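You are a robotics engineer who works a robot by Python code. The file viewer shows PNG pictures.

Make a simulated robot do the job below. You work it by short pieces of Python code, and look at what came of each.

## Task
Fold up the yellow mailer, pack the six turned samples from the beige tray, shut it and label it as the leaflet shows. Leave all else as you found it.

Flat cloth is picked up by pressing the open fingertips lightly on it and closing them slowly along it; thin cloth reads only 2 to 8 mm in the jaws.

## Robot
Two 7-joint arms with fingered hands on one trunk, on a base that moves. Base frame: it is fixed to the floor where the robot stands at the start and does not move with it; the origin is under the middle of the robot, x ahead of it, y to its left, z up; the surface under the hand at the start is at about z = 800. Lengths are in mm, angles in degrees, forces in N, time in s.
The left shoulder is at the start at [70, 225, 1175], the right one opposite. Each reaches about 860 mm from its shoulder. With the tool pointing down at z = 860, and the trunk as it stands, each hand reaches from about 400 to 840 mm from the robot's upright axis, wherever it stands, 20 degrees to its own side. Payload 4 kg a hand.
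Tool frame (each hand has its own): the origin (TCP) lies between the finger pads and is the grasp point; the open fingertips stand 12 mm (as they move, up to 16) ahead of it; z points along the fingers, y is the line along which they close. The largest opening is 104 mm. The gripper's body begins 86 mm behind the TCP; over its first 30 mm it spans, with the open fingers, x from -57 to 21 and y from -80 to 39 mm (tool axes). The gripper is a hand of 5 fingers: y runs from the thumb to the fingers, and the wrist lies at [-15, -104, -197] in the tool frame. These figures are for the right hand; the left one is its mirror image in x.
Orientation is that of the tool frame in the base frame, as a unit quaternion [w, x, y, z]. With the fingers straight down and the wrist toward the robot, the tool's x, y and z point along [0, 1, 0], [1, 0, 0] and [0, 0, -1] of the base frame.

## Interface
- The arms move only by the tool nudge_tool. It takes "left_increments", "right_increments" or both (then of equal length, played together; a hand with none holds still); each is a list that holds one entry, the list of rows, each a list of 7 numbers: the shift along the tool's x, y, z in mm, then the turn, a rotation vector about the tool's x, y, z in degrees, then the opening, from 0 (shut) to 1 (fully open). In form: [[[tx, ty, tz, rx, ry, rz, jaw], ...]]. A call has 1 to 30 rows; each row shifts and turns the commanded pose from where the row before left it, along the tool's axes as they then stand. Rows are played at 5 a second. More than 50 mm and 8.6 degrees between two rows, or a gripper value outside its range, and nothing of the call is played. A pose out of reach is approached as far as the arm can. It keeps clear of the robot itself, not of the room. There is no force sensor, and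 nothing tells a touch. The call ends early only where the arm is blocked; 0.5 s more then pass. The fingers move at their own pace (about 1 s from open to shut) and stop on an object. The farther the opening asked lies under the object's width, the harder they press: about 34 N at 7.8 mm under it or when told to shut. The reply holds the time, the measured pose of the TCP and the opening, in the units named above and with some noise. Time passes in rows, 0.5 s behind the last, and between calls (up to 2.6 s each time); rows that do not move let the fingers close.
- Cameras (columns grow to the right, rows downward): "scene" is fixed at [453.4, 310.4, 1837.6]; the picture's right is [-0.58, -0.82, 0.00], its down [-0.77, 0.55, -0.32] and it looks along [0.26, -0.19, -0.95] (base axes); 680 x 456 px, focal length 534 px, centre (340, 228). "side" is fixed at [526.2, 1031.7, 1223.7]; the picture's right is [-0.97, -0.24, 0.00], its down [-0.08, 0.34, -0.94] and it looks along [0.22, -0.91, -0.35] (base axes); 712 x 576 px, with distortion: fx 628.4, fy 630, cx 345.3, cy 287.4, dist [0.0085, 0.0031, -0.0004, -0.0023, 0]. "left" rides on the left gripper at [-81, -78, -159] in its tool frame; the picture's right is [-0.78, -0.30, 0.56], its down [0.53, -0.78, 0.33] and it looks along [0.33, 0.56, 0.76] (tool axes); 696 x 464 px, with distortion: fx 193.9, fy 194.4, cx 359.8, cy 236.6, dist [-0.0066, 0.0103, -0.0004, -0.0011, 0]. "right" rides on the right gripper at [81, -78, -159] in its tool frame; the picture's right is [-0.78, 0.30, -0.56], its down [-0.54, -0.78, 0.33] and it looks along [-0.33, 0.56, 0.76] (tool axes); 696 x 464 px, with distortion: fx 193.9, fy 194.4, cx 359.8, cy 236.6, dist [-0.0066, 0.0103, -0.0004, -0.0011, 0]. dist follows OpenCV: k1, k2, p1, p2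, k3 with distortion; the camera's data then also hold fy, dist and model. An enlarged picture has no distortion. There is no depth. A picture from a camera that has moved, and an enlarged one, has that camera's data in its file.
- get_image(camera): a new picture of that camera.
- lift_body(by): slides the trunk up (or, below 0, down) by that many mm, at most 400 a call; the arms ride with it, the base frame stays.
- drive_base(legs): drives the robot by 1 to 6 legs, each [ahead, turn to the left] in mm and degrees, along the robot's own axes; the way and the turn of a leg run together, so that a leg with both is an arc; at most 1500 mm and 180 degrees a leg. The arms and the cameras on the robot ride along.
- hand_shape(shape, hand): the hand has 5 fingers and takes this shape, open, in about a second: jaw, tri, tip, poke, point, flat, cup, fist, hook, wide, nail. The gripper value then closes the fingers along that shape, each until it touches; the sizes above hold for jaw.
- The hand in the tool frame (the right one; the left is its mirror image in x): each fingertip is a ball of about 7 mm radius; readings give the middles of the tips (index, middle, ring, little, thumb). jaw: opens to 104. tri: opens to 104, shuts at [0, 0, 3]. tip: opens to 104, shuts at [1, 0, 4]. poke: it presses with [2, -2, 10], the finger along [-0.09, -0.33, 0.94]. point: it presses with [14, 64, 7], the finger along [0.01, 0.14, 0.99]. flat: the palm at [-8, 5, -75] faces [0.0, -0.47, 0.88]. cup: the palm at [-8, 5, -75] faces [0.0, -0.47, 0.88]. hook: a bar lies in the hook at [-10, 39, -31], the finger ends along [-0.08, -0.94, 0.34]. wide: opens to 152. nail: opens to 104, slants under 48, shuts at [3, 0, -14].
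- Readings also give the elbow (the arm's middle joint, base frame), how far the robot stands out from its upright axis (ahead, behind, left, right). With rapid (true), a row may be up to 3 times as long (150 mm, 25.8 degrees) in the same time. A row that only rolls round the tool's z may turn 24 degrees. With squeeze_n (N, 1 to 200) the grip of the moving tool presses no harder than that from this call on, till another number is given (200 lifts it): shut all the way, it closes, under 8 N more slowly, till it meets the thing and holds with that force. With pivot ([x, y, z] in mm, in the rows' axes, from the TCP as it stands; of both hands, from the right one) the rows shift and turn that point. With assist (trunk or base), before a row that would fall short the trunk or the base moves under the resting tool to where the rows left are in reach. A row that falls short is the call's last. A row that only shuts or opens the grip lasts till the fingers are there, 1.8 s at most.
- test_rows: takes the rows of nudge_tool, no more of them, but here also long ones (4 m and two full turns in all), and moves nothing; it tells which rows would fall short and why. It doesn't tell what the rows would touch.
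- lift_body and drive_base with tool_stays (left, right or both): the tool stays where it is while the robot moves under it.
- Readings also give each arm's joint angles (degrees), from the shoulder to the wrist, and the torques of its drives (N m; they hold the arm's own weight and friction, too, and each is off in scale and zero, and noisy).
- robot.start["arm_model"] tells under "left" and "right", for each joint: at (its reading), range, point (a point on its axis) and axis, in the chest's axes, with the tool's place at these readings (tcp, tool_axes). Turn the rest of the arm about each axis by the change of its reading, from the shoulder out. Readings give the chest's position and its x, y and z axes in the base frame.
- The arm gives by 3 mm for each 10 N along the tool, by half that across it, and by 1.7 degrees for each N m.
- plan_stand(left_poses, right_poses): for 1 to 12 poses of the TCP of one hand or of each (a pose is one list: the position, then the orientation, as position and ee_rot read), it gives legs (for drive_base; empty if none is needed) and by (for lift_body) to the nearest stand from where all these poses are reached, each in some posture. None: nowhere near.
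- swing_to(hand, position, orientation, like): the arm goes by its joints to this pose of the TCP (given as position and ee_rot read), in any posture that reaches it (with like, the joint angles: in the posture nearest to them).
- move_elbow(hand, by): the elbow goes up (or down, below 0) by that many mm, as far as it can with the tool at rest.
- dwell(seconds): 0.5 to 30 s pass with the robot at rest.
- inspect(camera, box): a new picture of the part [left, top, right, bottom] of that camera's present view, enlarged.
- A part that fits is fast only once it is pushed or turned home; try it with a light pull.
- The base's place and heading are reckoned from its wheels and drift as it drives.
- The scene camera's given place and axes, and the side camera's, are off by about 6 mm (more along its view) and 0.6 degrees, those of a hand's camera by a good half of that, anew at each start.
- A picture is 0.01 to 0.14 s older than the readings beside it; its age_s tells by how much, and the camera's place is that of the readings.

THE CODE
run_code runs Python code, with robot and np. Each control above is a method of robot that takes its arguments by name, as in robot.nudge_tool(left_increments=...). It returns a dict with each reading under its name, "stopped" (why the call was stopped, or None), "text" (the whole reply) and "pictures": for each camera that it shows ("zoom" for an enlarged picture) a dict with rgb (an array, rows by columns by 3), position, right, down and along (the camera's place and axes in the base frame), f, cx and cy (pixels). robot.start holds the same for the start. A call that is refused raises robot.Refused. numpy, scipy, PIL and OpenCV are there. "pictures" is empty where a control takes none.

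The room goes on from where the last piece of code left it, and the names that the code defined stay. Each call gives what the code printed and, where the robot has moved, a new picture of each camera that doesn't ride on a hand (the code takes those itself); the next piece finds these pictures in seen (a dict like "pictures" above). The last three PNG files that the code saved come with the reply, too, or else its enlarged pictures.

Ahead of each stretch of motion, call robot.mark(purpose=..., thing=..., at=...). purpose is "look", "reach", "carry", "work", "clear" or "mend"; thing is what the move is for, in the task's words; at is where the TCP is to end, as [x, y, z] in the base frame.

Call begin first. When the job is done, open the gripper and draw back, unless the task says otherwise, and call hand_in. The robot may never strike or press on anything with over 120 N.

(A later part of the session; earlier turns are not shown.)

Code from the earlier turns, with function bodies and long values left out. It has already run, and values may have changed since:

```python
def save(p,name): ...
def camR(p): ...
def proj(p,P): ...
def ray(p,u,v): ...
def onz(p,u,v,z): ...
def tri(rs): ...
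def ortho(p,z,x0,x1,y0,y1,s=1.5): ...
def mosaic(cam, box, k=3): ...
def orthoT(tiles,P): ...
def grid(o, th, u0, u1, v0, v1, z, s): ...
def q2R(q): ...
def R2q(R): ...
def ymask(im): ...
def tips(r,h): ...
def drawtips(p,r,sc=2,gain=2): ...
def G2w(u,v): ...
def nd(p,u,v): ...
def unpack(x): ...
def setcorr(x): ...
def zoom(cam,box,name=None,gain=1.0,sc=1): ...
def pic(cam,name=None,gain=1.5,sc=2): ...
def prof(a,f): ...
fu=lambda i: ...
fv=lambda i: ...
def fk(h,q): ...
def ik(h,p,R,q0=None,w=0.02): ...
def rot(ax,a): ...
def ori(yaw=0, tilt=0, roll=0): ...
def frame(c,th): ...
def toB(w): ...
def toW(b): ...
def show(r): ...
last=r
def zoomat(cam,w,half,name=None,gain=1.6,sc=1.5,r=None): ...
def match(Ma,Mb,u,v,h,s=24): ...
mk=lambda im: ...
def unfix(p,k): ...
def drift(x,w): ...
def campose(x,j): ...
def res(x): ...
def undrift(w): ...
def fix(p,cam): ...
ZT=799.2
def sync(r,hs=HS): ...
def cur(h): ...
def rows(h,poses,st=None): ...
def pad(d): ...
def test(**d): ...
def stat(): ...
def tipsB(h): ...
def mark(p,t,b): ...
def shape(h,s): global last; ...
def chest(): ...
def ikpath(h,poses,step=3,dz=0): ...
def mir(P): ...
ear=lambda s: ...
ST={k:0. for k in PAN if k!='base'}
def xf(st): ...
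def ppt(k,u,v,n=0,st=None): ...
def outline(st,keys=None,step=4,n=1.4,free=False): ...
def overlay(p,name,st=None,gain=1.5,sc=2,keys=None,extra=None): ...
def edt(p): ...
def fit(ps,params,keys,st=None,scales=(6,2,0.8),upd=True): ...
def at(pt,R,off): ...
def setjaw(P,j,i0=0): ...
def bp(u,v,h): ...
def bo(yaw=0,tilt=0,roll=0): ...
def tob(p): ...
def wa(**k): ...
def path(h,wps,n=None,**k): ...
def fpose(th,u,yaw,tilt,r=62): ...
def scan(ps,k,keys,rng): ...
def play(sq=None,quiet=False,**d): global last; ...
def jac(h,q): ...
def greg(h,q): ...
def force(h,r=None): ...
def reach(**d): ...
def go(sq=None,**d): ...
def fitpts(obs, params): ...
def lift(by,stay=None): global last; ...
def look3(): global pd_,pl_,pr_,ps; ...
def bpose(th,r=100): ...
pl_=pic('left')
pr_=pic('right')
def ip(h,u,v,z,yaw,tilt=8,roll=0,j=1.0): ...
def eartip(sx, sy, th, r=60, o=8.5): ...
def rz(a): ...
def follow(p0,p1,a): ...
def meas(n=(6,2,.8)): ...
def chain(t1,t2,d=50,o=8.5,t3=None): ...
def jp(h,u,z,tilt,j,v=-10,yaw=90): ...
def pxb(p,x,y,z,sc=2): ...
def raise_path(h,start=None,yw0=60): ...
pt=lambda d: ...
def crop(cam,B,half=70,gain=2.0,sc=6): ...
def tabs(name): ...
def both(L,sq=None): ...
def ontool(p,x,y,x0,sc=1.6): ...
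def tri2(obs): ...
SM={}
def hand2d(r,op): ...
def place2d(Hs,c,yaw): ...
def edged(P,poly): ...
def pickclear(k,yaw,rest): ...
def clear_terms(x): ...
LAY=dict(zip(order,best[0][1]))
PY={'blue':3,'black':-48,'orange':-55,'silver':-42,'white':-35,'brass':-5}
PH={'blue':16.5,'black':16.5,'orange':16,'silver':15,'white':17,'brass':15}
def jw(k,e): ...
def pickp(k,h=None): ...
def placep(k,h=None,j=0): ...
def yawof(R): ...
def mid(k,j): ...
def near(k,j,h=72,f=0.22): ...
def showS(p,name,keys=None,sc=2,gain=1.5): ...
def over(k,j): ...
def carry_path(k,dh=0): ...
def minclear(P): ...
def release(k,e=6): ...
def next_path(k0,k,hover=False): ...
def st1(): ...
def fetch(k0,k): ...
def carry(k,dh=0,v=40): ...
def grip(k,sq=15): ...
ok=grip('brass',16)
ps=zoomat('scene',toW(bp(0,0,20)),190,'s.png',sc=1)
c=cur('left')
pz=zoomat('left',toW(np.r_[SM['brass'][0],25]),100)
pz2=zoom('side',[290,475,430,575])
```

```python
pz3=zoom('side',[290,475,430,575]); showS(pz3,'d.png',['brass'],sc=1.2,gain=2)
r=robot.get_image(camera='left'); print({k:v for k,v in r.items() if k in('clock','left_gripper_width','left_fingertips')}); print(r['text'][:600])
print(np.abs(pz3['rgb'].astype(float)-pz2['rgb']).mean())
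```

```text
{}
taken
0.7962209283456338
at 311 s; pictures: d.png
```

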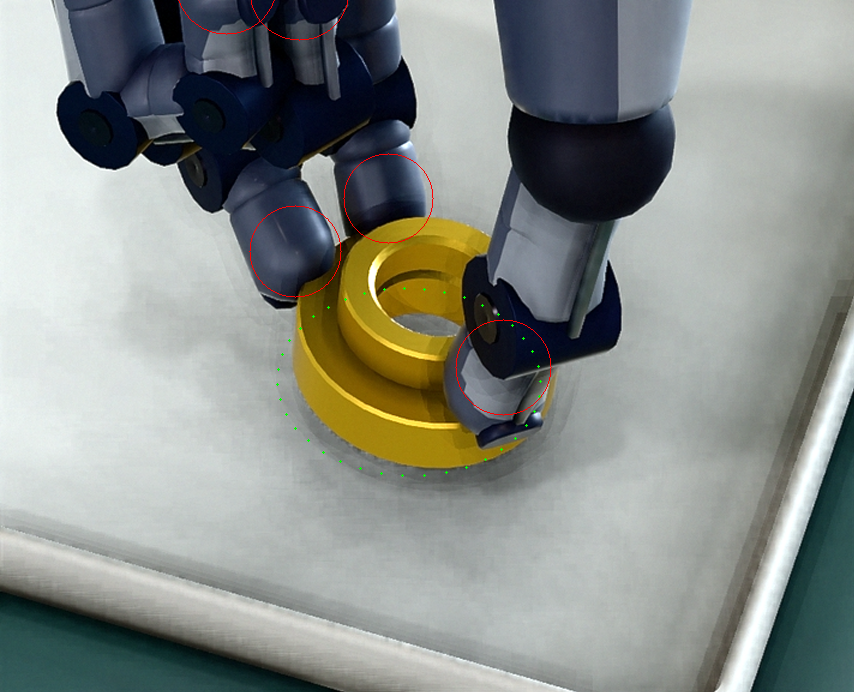

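```python
LAY['brass'][:2]=[-60,19]
carry('brass',5.0,33)
pz=zoomat('left',toW(bp(*LAY['brass'][:2],15)),130); save(drawtips(pz,last,1.3,1.5),'l.png')
```

```text
t 316.5 L [11.2 38.  18.2] box [-59.7  17.2  18.2] err [ 0.6 -1.7 -1.9] w 0.0 tips [[-9.5, 2.9, 2.9], [7.4, 2.9, 3.0], [-0.3, -2.9, 2.6]]
at 317 s; pictures: scene, side, l.png
```

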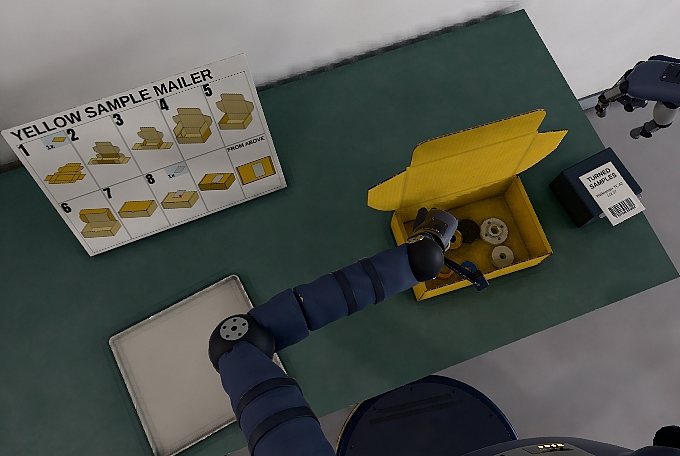

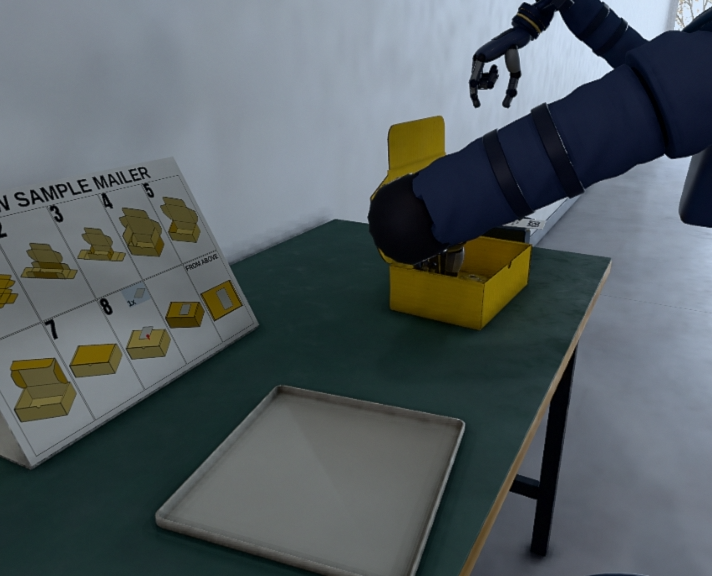

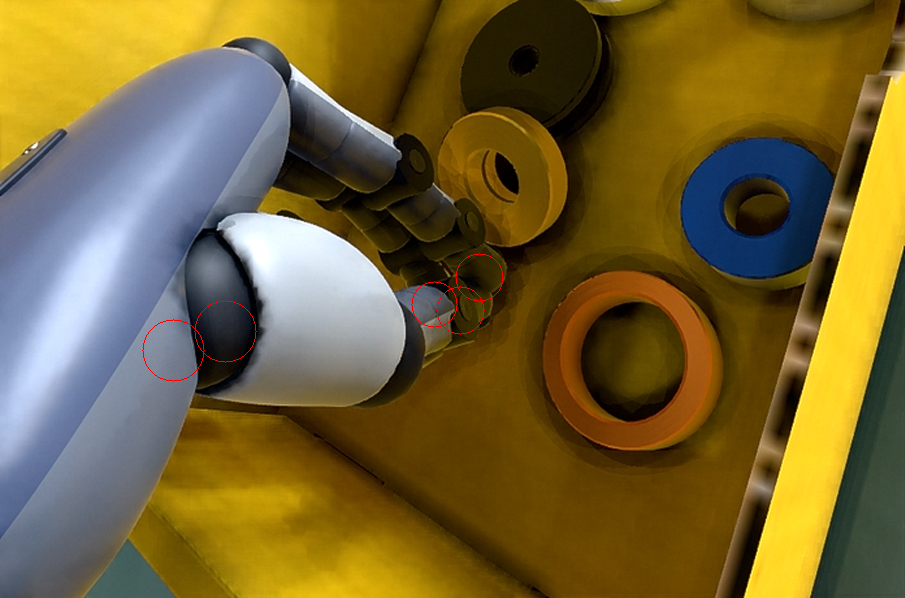

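```python
look3(); pd_=zoom('side',[300,90,600,340])
st=fit([ps,pr_,pd_],['du','dv','yaw','B','L','T','Wl','Wr'],['base','F','L','T','Wl','Wr','Sl','Sr'],scales=(2,.8))
overlay(ps,'s.png',keys=['F','B','L','T','Wl','Wr','Sl','Sr']); overlay(pr_,'r.png',keys=['F','B','L','T','Wl','Wr','Sl','Sr']); overlay(pd_,'d.png',keys=['F','B','L','T','Wl','Wr','Sl','Sr'],sc=1.5)
for nm,(k,u,v) in {'hinge':('L',0,160),'lidtop':('L',0,320),'tucktop':('T',0,393),'wl':('Wl',-186.5,260),'wr':('Wr',186.5,260)}.items(): print(nm,np.round(tob(ppt(k,u,v)),1))
```

```text
fit {'du': 74.2, 'dv': 36.5, 'yaw': 13.2, 'B': 83.7, 'L': 1.7, 'T': 1.7, 'Wl': 4.1, 'Wr': 0.5} inliers 0.59
hinge [-0.  90.5 78.9]
lidtop [ -0.  103.2 238.4]
tucktop [ -0.  106.9 311.3]
wl [-186.3   93.7  179. ]
wr [186.5  97.9 178.7]
at 317 s; pictures: s.png, r.png, d.png
```

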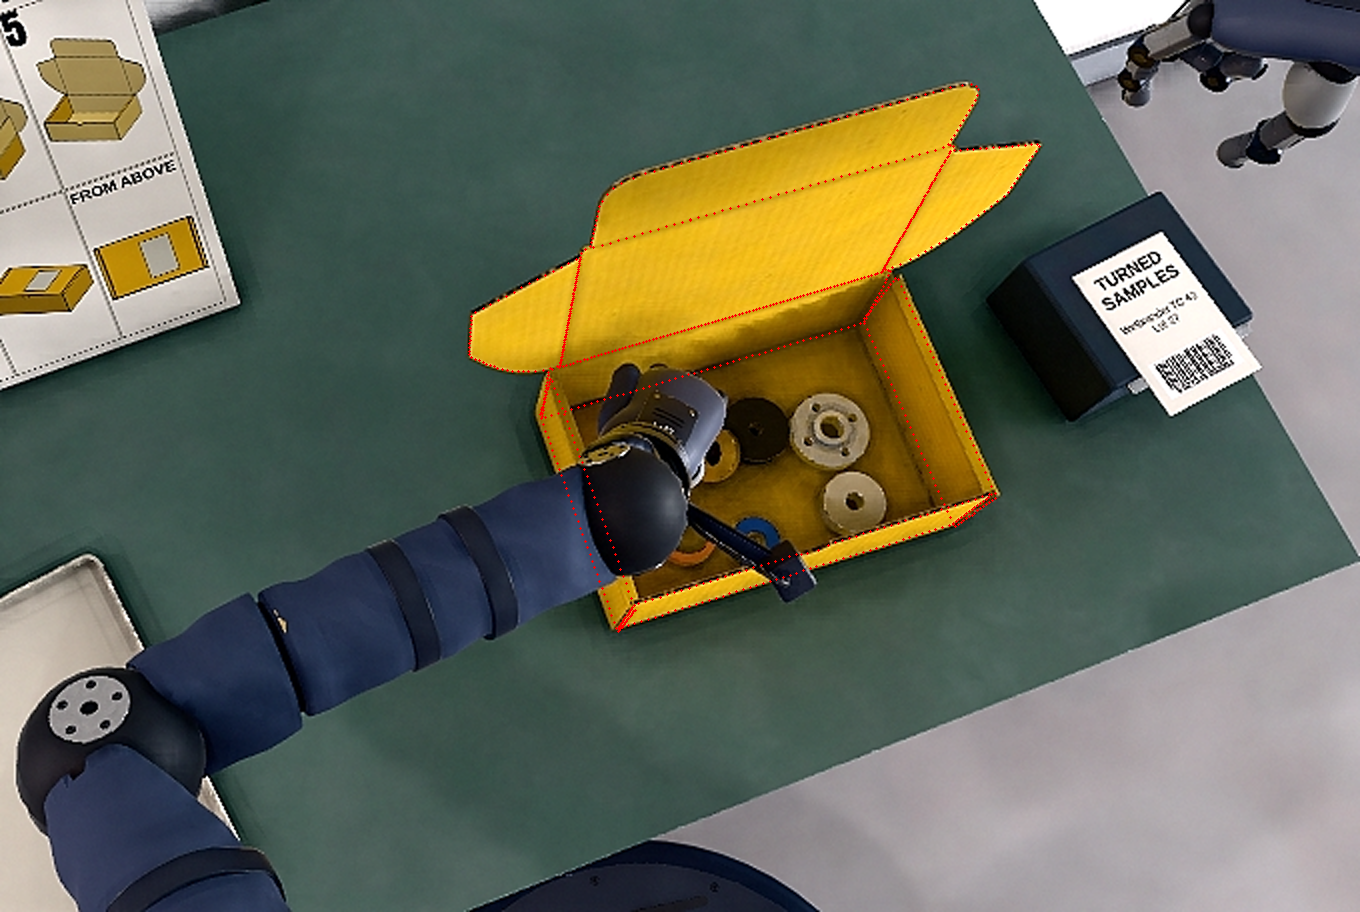

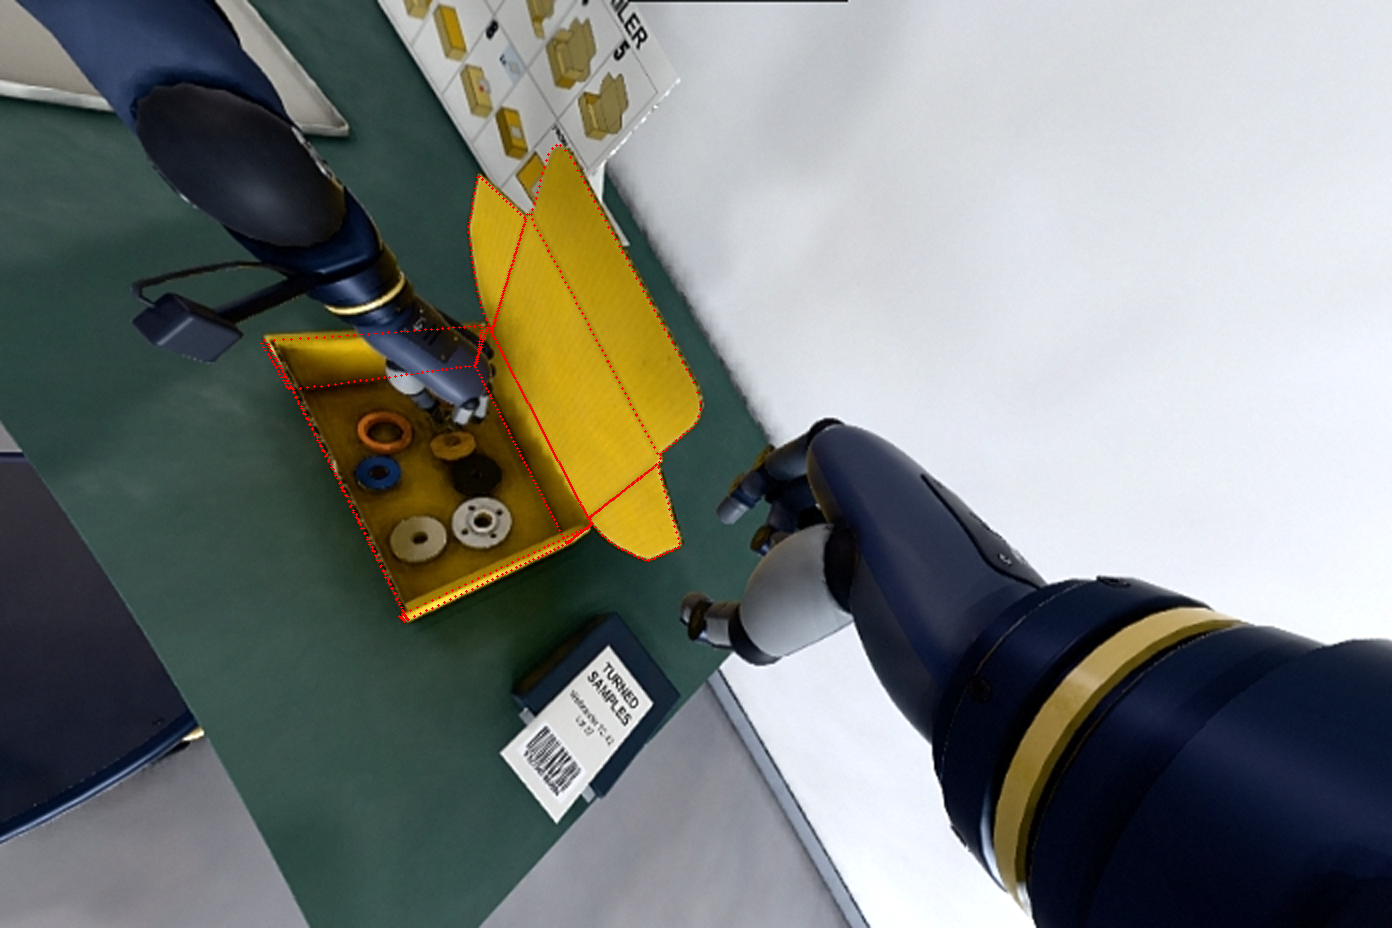

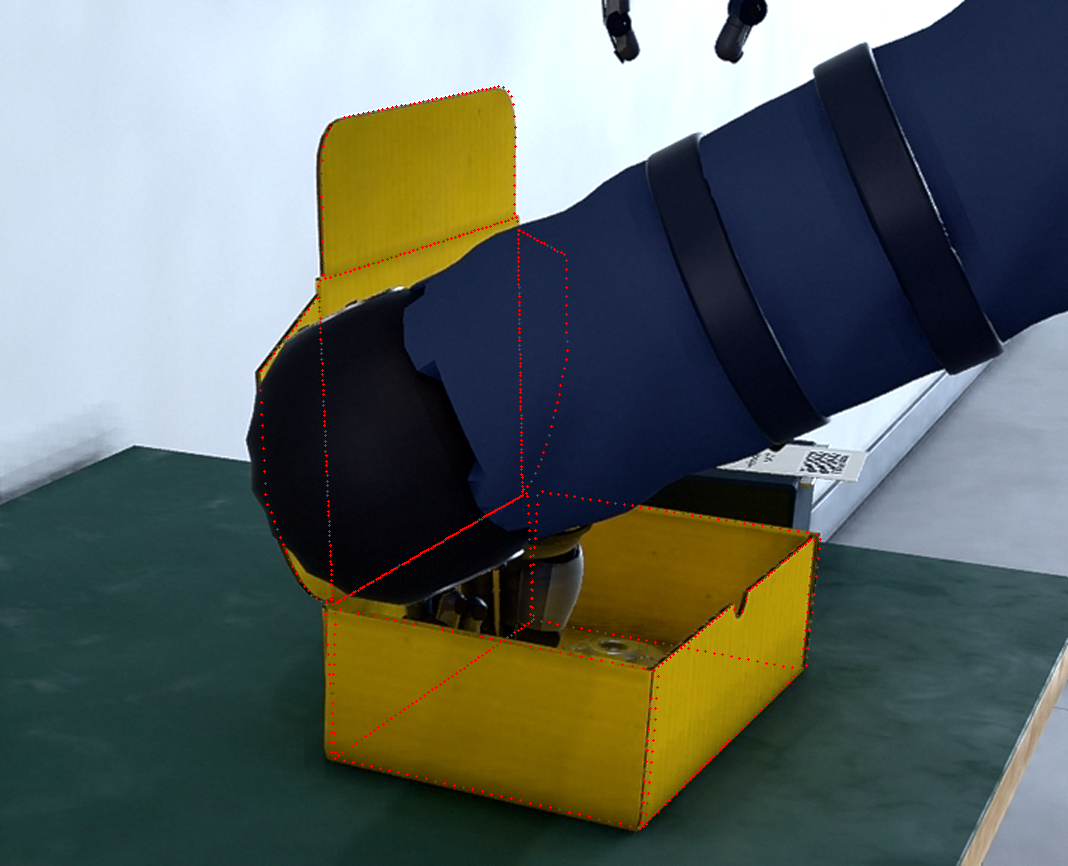

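```python
BEAK={'left':[(-8.5,2.9,3),(8.5,2.9,3),(0,-2.9,2.6)],'right':[(0,3,3.5),(0,-3,3)]}
def wingpose(h,W,yaw,r=50,tilt=50,fv=258,gap=0):
    k='Wl' if h=='left' else 'Wr'; s=-1 if h=='left' else 1
    st=wa(**{k:W}); Rk=xf(st)[k][0]; n=Rk[:,2]; R=bo(s*yaw,tilt)
    lead=max((R@np.array(o))@n for o in BEAK[h]); c=R@np.mean(BEAK[h],axis=0); c=c-(c@n)*n
    return (ppt(k,s*(118+r),fv,0,st)-n*(8.4+lead+gap)-c,R,0.0)
def wyaw(W): return np.interp(W,[0,60,146],[80,74,42])
def tuckpinch(u,dz=0,j=0.4,fv=365.5):
    R=bo(0,ST['B']+ST['L']+ST['T']-90); return (at(ppt('T',u,fv),R,[0,0,3.5])+[0,0,dz],R,j)
w0=wingpose('left',ST['Wl'],80,gap=5); print(np.round(tob(w0[0])))
PL=path('left',[(bp(-62,15,100),bo(-48,8),0),(bp(-120,14,135),bo(-62,28),0),(bp(-200,35,165),bo(-75,46),0),(bp(-212,100,176),bo(-80,50),0),(bp(-195,120,178),bo(-80,50),0),w0],v=38,w=7)
PR=path('right',[(bp(70,98,338),bo(8,-2),0.4),tuckpinch(0,38),tuckpinch(-5)],n=len(PL))
arc=[wingpose('left',W,wyaw(W)) for W in np.linspace(ST['Wl'],146,15)]
print(len(PL)); print(np.round([tob(p[0]) for p in PL]).astype(int).tolist()); print(np.round([tob(p[0]) for p in arc]).astype(int).tolist()); print(np.round([tob(p[0]) for p in PR]).astype(int).tolist())
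ikpath('left',PL+arc,4); ikpath('right',PR,4); test(left=PL+arc,right=PR)
```

```text
[-172.  116.  176.]
13
[[-61, 17, 44], [-62, 16, 84], [-63, 14, 106], [-75, 12, 117], [-95, 11, 125], [-117, 13, 133], [-139, 19, 143], [-167, 26, 153], [-192, 33, 162], [-209, 50, 169], [-213, 94, 175], [-192, 120, 178], [-172, 116, 176]]
[[-172, 111, 177], [-173, 102, 177], [-173, 93, 178], [-172, 83, 179], [-168, 74, 180], [-163, 66, 180], [-156, 59, 181], [-148, 53, 181], [-139, 49, 182], [-129, 46, 182], [-119, 46, 182], [-109, 47, 182], [-99, 50, 181], [-91, 55, 181], [-84, 59, 181]]
[[180, 47, 332], [163, 59, 334], [145, 69, 336], [127, 78, 337], [109, 86, 338], [90, 93, 338], [71, 98, 338], [49, 102, 337], [24, 104, 334], [6, 105, 329], [-2, 106, 321], [-5, 106, 300], [-5, 106, 287]]
0 [ 60  24 -87 102  34 -57  47] 0.0 elb [-346. -167.  267.]
4 [ 58  42 -81 117  32 -37  38] 0.0 elb [-426. -227.  283.]
8 [ 40  58 -61 107 146 -24 -87] 0.0 elb [-479. -326.  280.]
12 [ 49  43 -61  81 153 -43 -95] 0.0 elb [-432. -252.  261.]
16 [ 45  49 -60  93 153 -34 -94] 0.0 elb [-451. -283.  261.]
20 [ 40  51 -60 107 148 -15 -90] 0.0 elb [-457. -304.  255.]
24 [ 41  47 -69 117 153  16 -98] 0.0 elb [-442. -288.  244.]
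27 [  39   38  -68  117  153   34 -104] 0.0 elb [-405. -270.  213.]
0 [ 65  55 -35 101  82 -89  -1] 0.0 elb [ 487. -134.  351.]
4 [ 72  42 -43 101  65 -94  23] 0.0 elb [426. -82. 355.]
8 [  77   29  -51   98   54 -101   43] 0.0 elb [355. -46. 365.]
12 [ 73  26 -55  99  48 -99  50] 0.0 elb [338. -46. 343.]
test 28 every row is in reach
left fingertips at the last pose, as now bent (base frame): [[638.0, -28.0, 980.0], [652.0, -20.0, 980.0], [642.0, 35.0, 1011.0], [649.0, 45.0, 1015.0], [643.0, -20.0, 976.0]]
right fingertips at the last pose, as now bent (base frame): [[690.0, -117.0, 1081.0], [660.0, -117.0, 1134.0], [651.0, -131.0, 1142.0], [646.0, -141.0, 1149.0], [636.0, -99.0, 1085.0]]
at 317 s; pictures: scene, side
```

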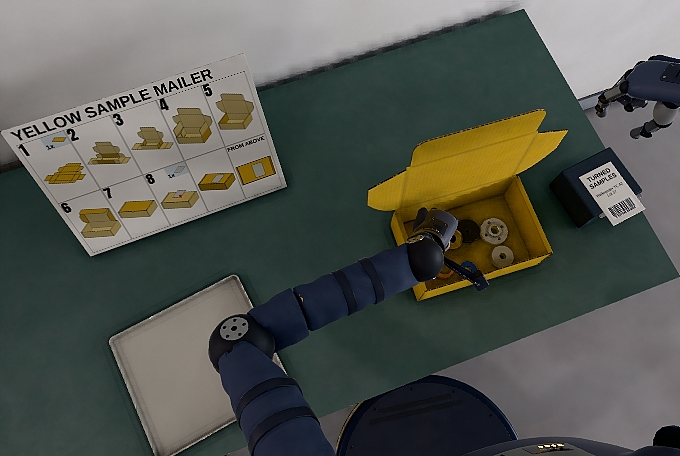

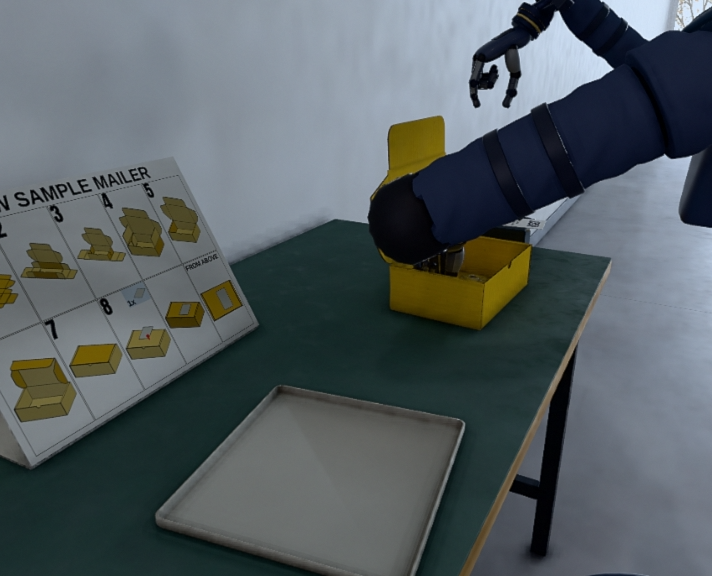

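```python
mark('reach','lid of the mailer',PR[-1][0])
go(left=PL,right=PR)
c=cur('right'); play(right=[(c[0],c[1],0.0)],sq=12)
pz=zoomat('right',toW(c[0]),120); save(drawtips(pz,last,1.3,1.5),'r.png')
pz=zoomat('left',toW(w0[0]),140); save(drawtips(pz,last,1.3,1.5),'l.png')
pd_=zoom('side',[280,70,600,340]); save(drawtips(pd_,last,1.4,1.5),'d.png')
```

```text
t 319.6 chest z 1217.1
left [-119.8  110.4  176.8] err [0.1 0.4 0.5] rot [-0.2  0.1 -0.1] w 0.0 q [  84   44 -116   81   32   44   47] elb [-442. -201.  382.]
   tips [[-9.5, 2.9, 2.9], [7.4, 2.9, 3.0], [25.0, -5.2, -66.3], [37.0, -4.1, -70.9], [-2.1, -1.7, 1.9]]
right [ 45.2 138.4 287.9] err [0.  0.1 0.5] rot [-0.   0.4  0.3] w 43.1 q [ 73  26 -55 100  49 -99  50] elb [341. -44. 344.]
   tips [[0.5, 28.3, 4.0], [-9.5, -2.3, -46.6], [-24.1, -6.0, -56.1], [-36.1, -8.8, -62.2], [0.0, -28.6, 3.4]]
t 322.3 chest z 1217.0
left [-119.8  110.6  176.8] err [0.2 0.6 0.5] rot [-0.2  0.1  0. ] w 0.0 q [  84   44 -116   82   32   44   47] elb [-441. -202.  383.]
   tips [[-9.5, 2.9, 2.9], [7.4, 2.9, 3.0], [25.0, -5.2, -66.3], [37.0, -4.1, -70.9], [-2.1, -1.7, 1.9]]
right [ 45.5 138.7 287.9] err [0.3 0.4 0.5] rot [-0.   0.4  0.3] w 0.0 q [ 73  26 -55 100  49 -99  50] elb [341. -44. 344.]
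   tips [[3.1, 3.1, 4.2], [-8.5, -2.8, -51.6], [-25.0, -6.9, -60.3], [-35.5, -7.6, -66.0], [0.7, -8.9, 2.9]]
at 322 s; pictures: scene, side, r.png, l.png, d.png
```

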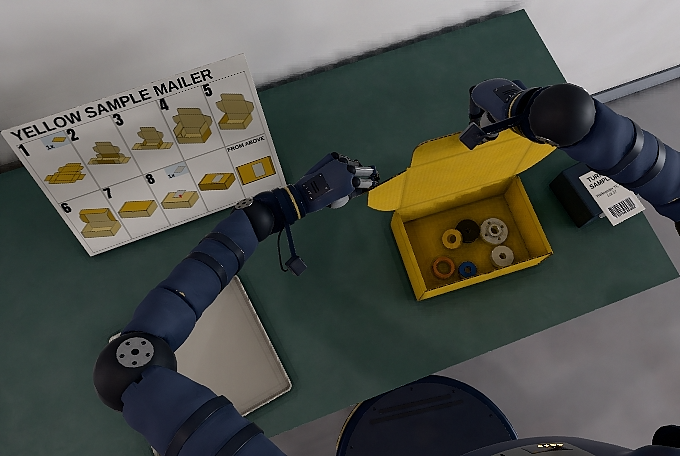

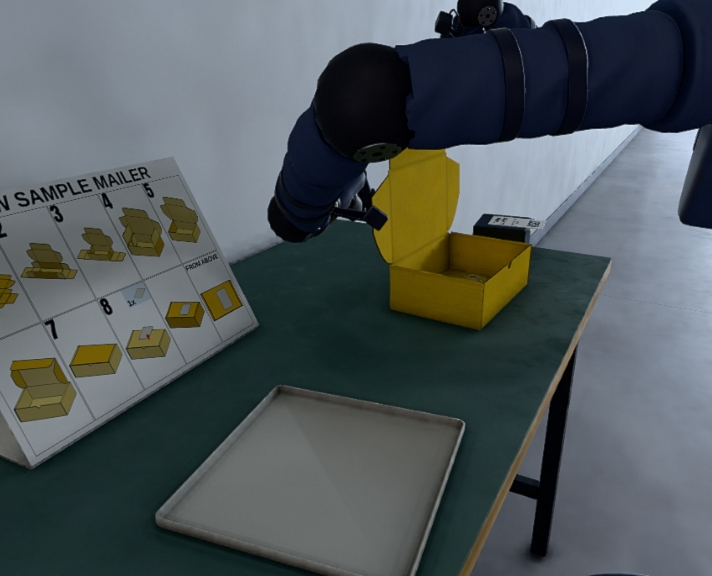

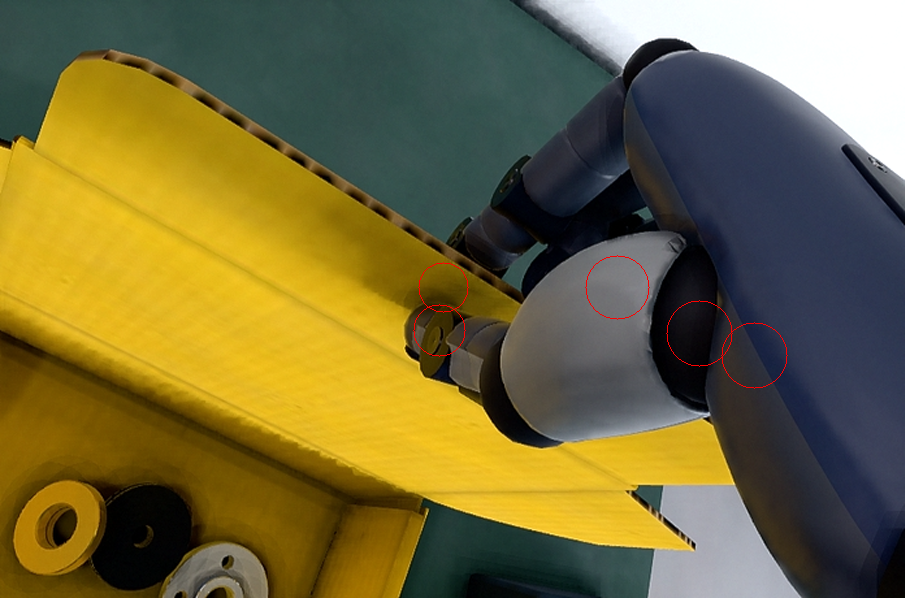

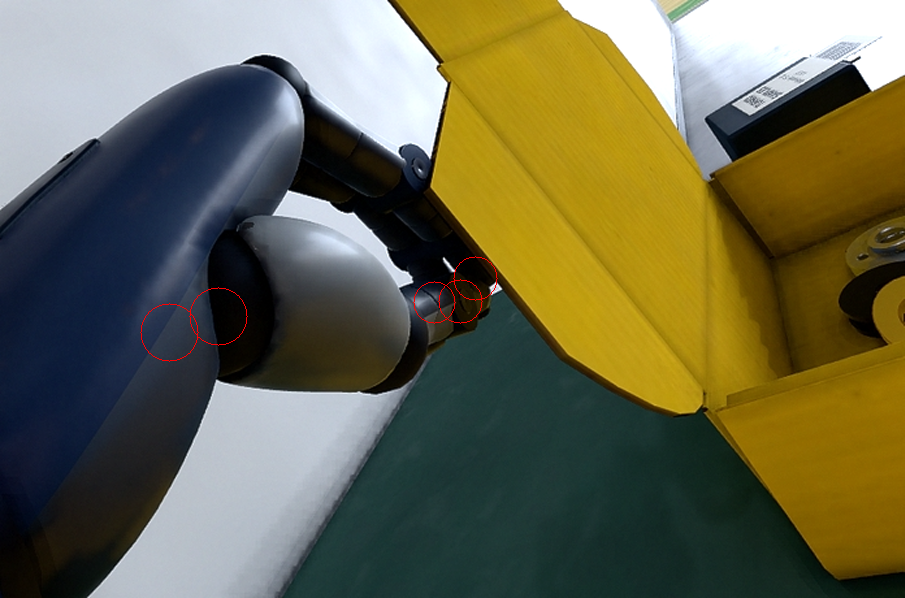

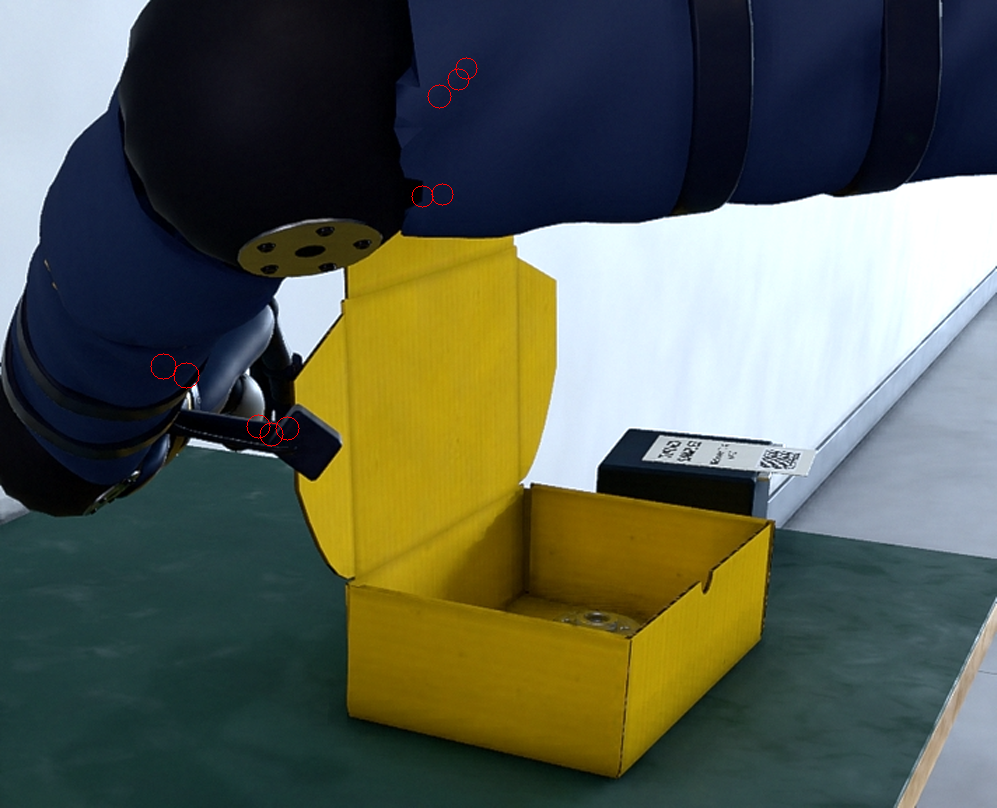

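```python
ST['L']+=0.5
arc=[wingpose('left',W,wyaw(W)) for W in np.r_[np.linspace(ST['Wl']+3,138,13),142]]
mark('work','left lid wing',arc[-1][0]); go(left=arc)
look3(); ST['Wl']=140
scan([ps,pl_,pr_],'Wl',['Wl'],np.arange(100,160,1.))
st=fit([ps,pl_,pr_],['du','dv','yaw','B','L','T','Wl'],['base','F','L','T','Wl','Wr','Sl','Sr'],scales=(3,.8))
K=['F','B','L','T','Wl','Wr','Sl','Sr']
overlay(ps,'s.png',keys=K); overlay(pr_,'r.png',keys=K); overlay(pl_,'l.png',keys=K)
```

```text
t 326.0 chest z 1217.3
left [-23.6  72.  179. ] err [-0.2  0.4 -1.6] rot [-0.1  0.2 -0.2] w 0.0 q [  9  16 -30 118  22 -30  -1] elb [-285. -364.  104.]
   tips [[-8.3, 4.4, 4.4], [8.8, 2.3, 3.4], [25.0, -5.2, -66.3], [37.0, -4.1, -70.9], [-0.1, -1.0, 1.7]]
right [ 44.5 138.2 285.8] err [-0.7 -0.1 -1.6] rot [-0.1  0.3  0.5] w 0.0 q [ 73  26 -55 100  49 -99  50] elb [338. -44. 342.]
   tips [[2.5, 2.1, 4.1], [-9.6, -2.1, -57.9], [-24.3, -3.5, -66.6], [-37.2, -5.2, -71.2], [-3.1, -10.0, 2.8]]
scan Wl 144.0 0.71 median 0.42
fit {'du': 74.3, 'dv': 41.0, 'yaw': 11.8, 'B': 86.6, 'L': -1.8, 'T': 6.2, 'Wl': 141.1} inliers 0.08
at 326 s; pictures: scene, side, s.png, r.png, l.png
```

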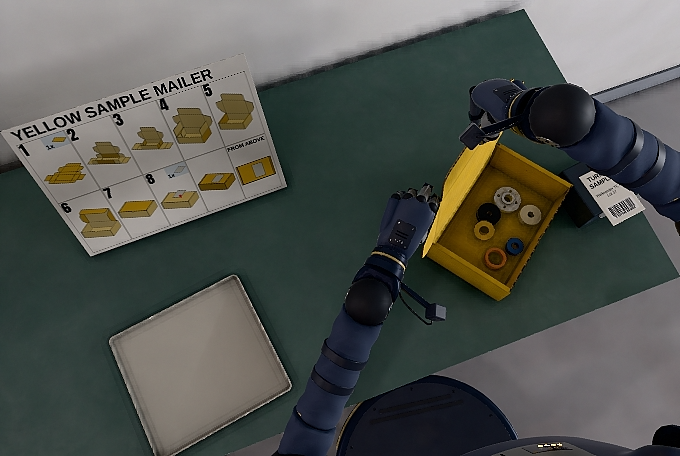

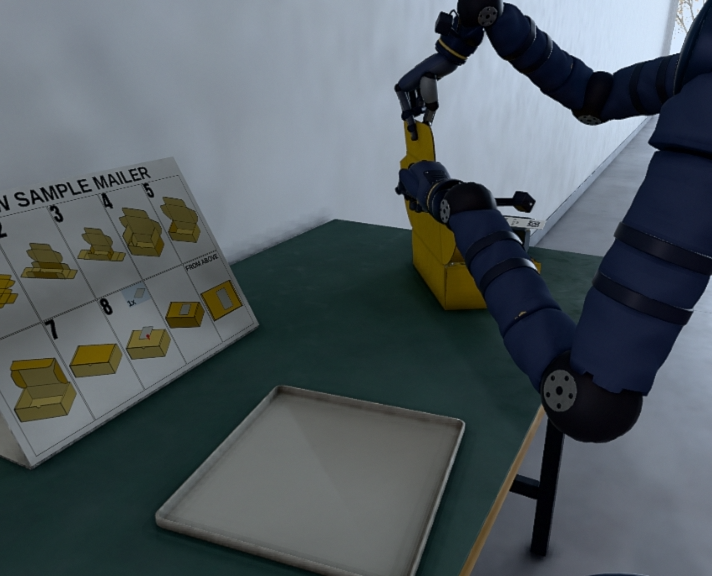

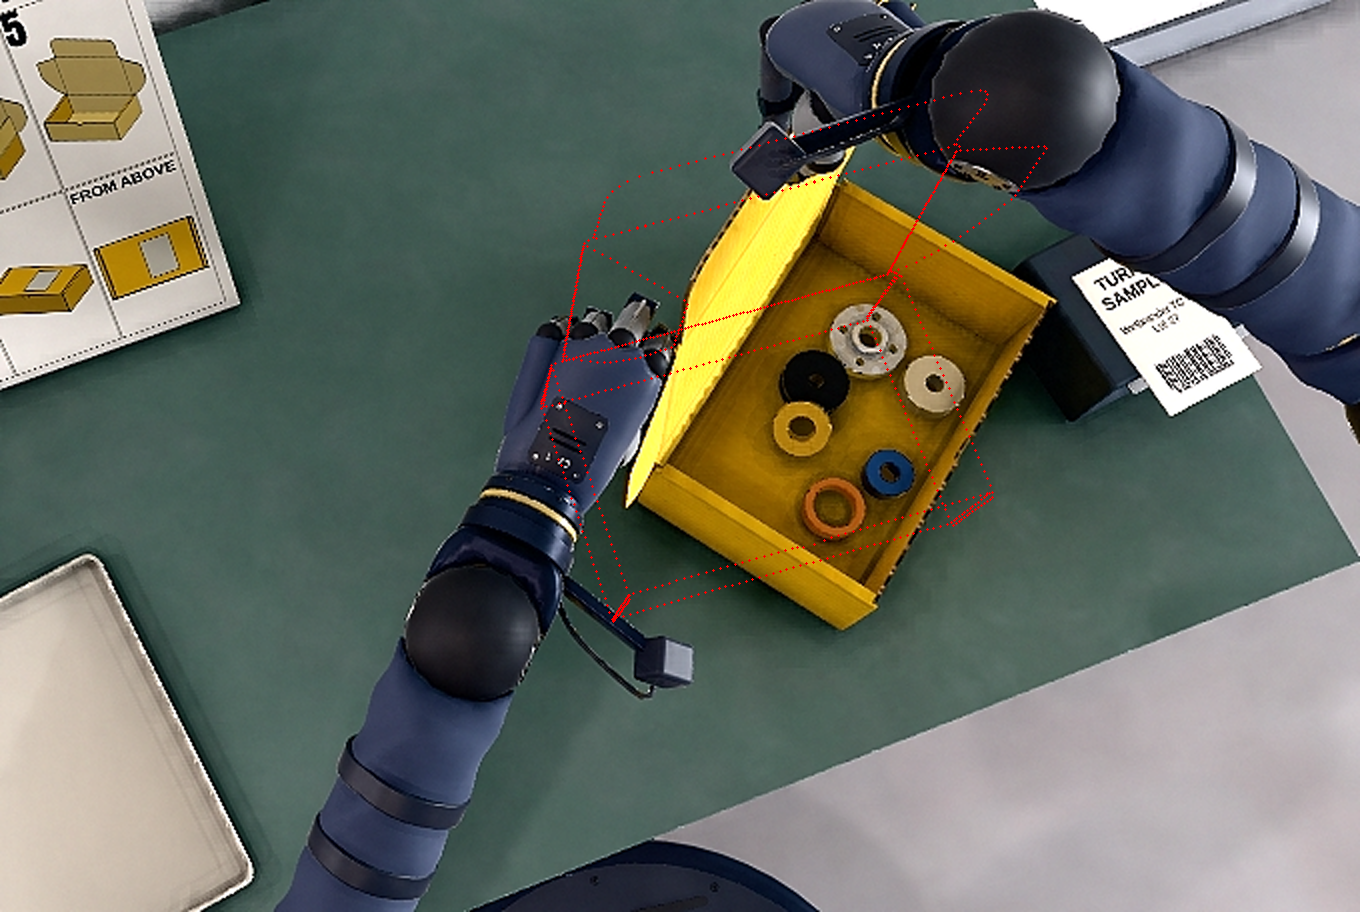

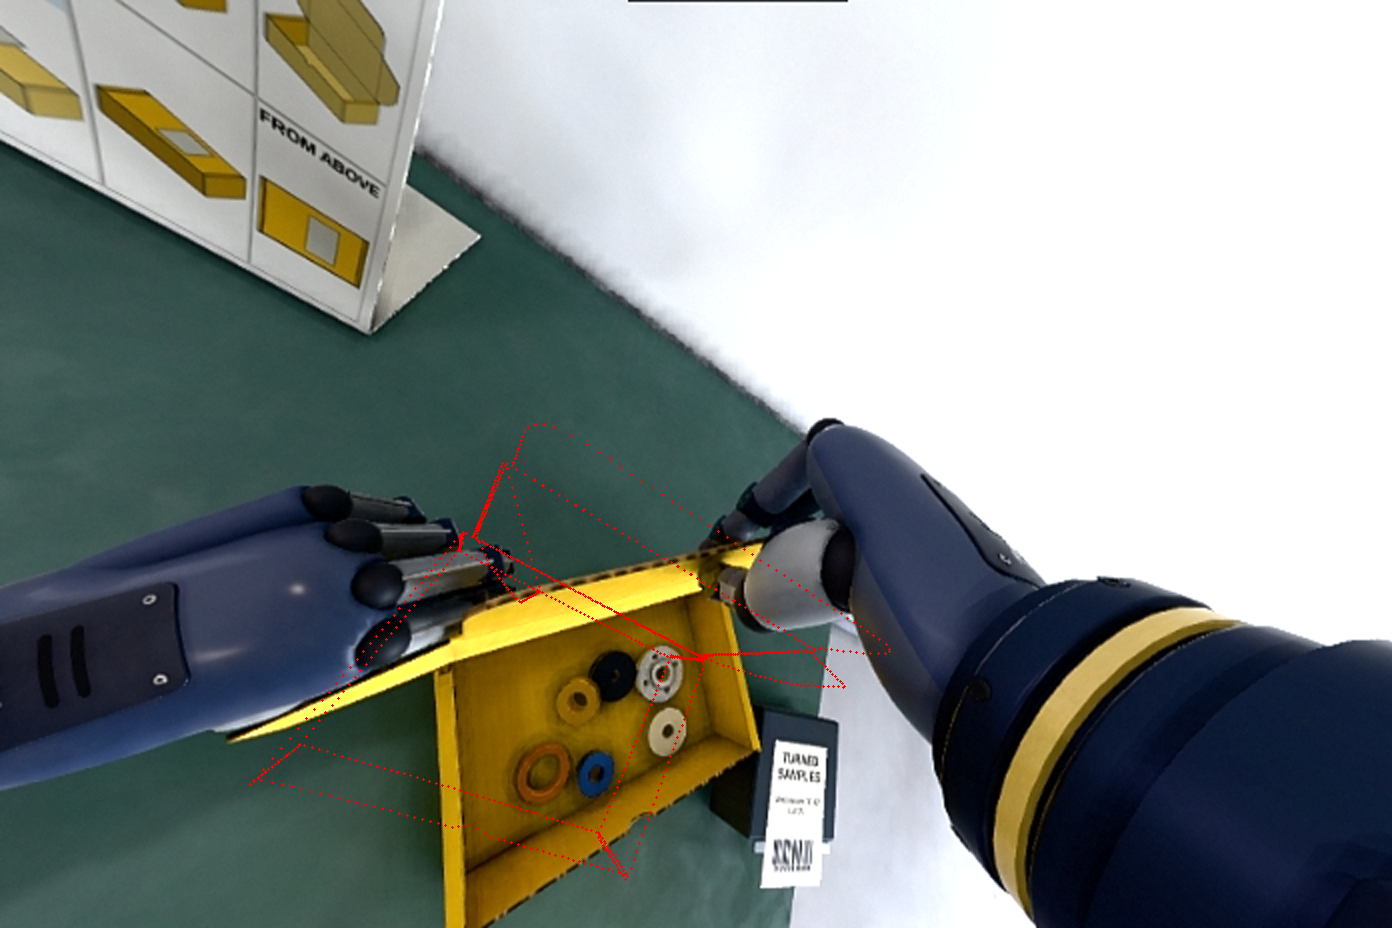

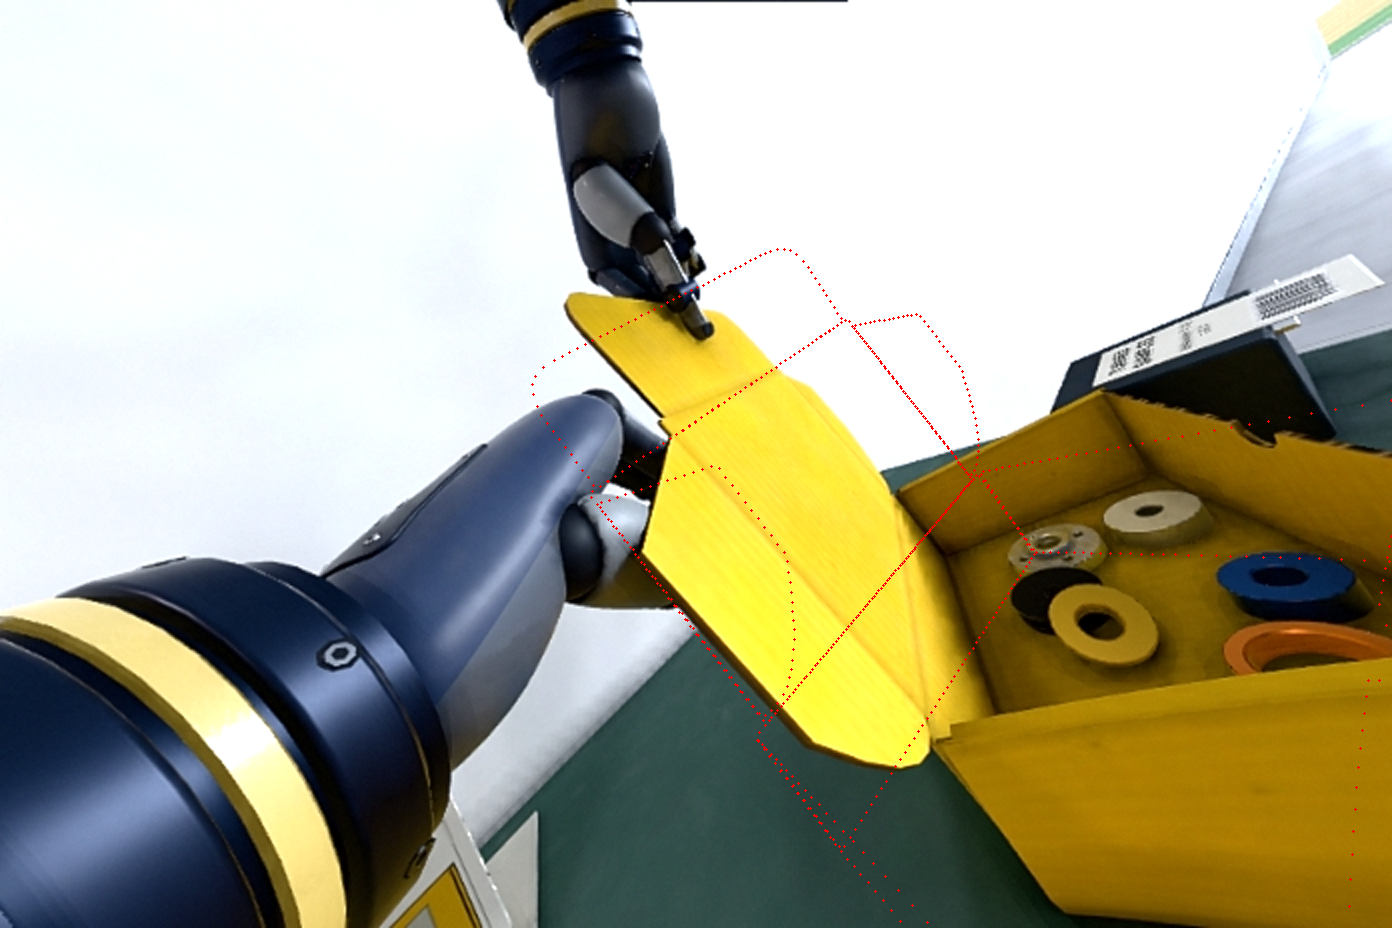

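```python
pin=toB(np.array(last['right_position']))
ST.update(du=74.2,dv=36.5,yaw=13.2,B=83.7,L=2,T=1.7,Wl=4,Wr=0.5)
ST0=dict(ST); follow(np.r_[pin[:2],0],np.r_[pin[:2],0],43)
pd_=zoom('side',[330,90,600,340])
A=[toB(onz(ps,x/2,y/2,ZT+80)) for x,y in [(877,604),(1055,300),(638,490),(838,180)]]; print(np.round(A))
d=A[1]-A[0]; ST['yaw']=np.degrees(np.arctan2(d[1],d[0])); c=(A[0]+A[1])/2+rz(ST['yaw'])@[0,82,0]; ST['du'],ST['dv']=c[:2]
st=fit([ps,pl_,pr_,pd_],['du','dv','yaw'],['base','F','Sl','Sr'],scales=(5,2,.8))
st=fit([ps,pl_,pr_,pd_],['du','dv','yaw','B','L','T','Wl','Wr'],['base','F','L','T','Wl','Wr','Sl','Sr'],scales=(4,2,.8))
overlay(ps,'s.png',keys=K); overlay(pl_,'l.png',keys=K)
zoomat('right',toW(bp(128,-82,40)),110,'r.png')
```

```text
[[126. -80.  80.]
 [284. 122.  80.]
 [-19.   6.  80.]
 [150. 223.  80.]]
fit {'du': 138.7, 'dv': 68.4, 'yaw': 51.8} inliers 0.36
fit {'du': 141.2, 'dv': 70.3, 'yaw': 52.0, 'B': 84.6, 'L': -1.9, 'T': -1.2, 'Wl': 10.0, 'Wr': -3.5} inliers 0.32
at 326 s; pictures: s.png, l.png, r.png
```

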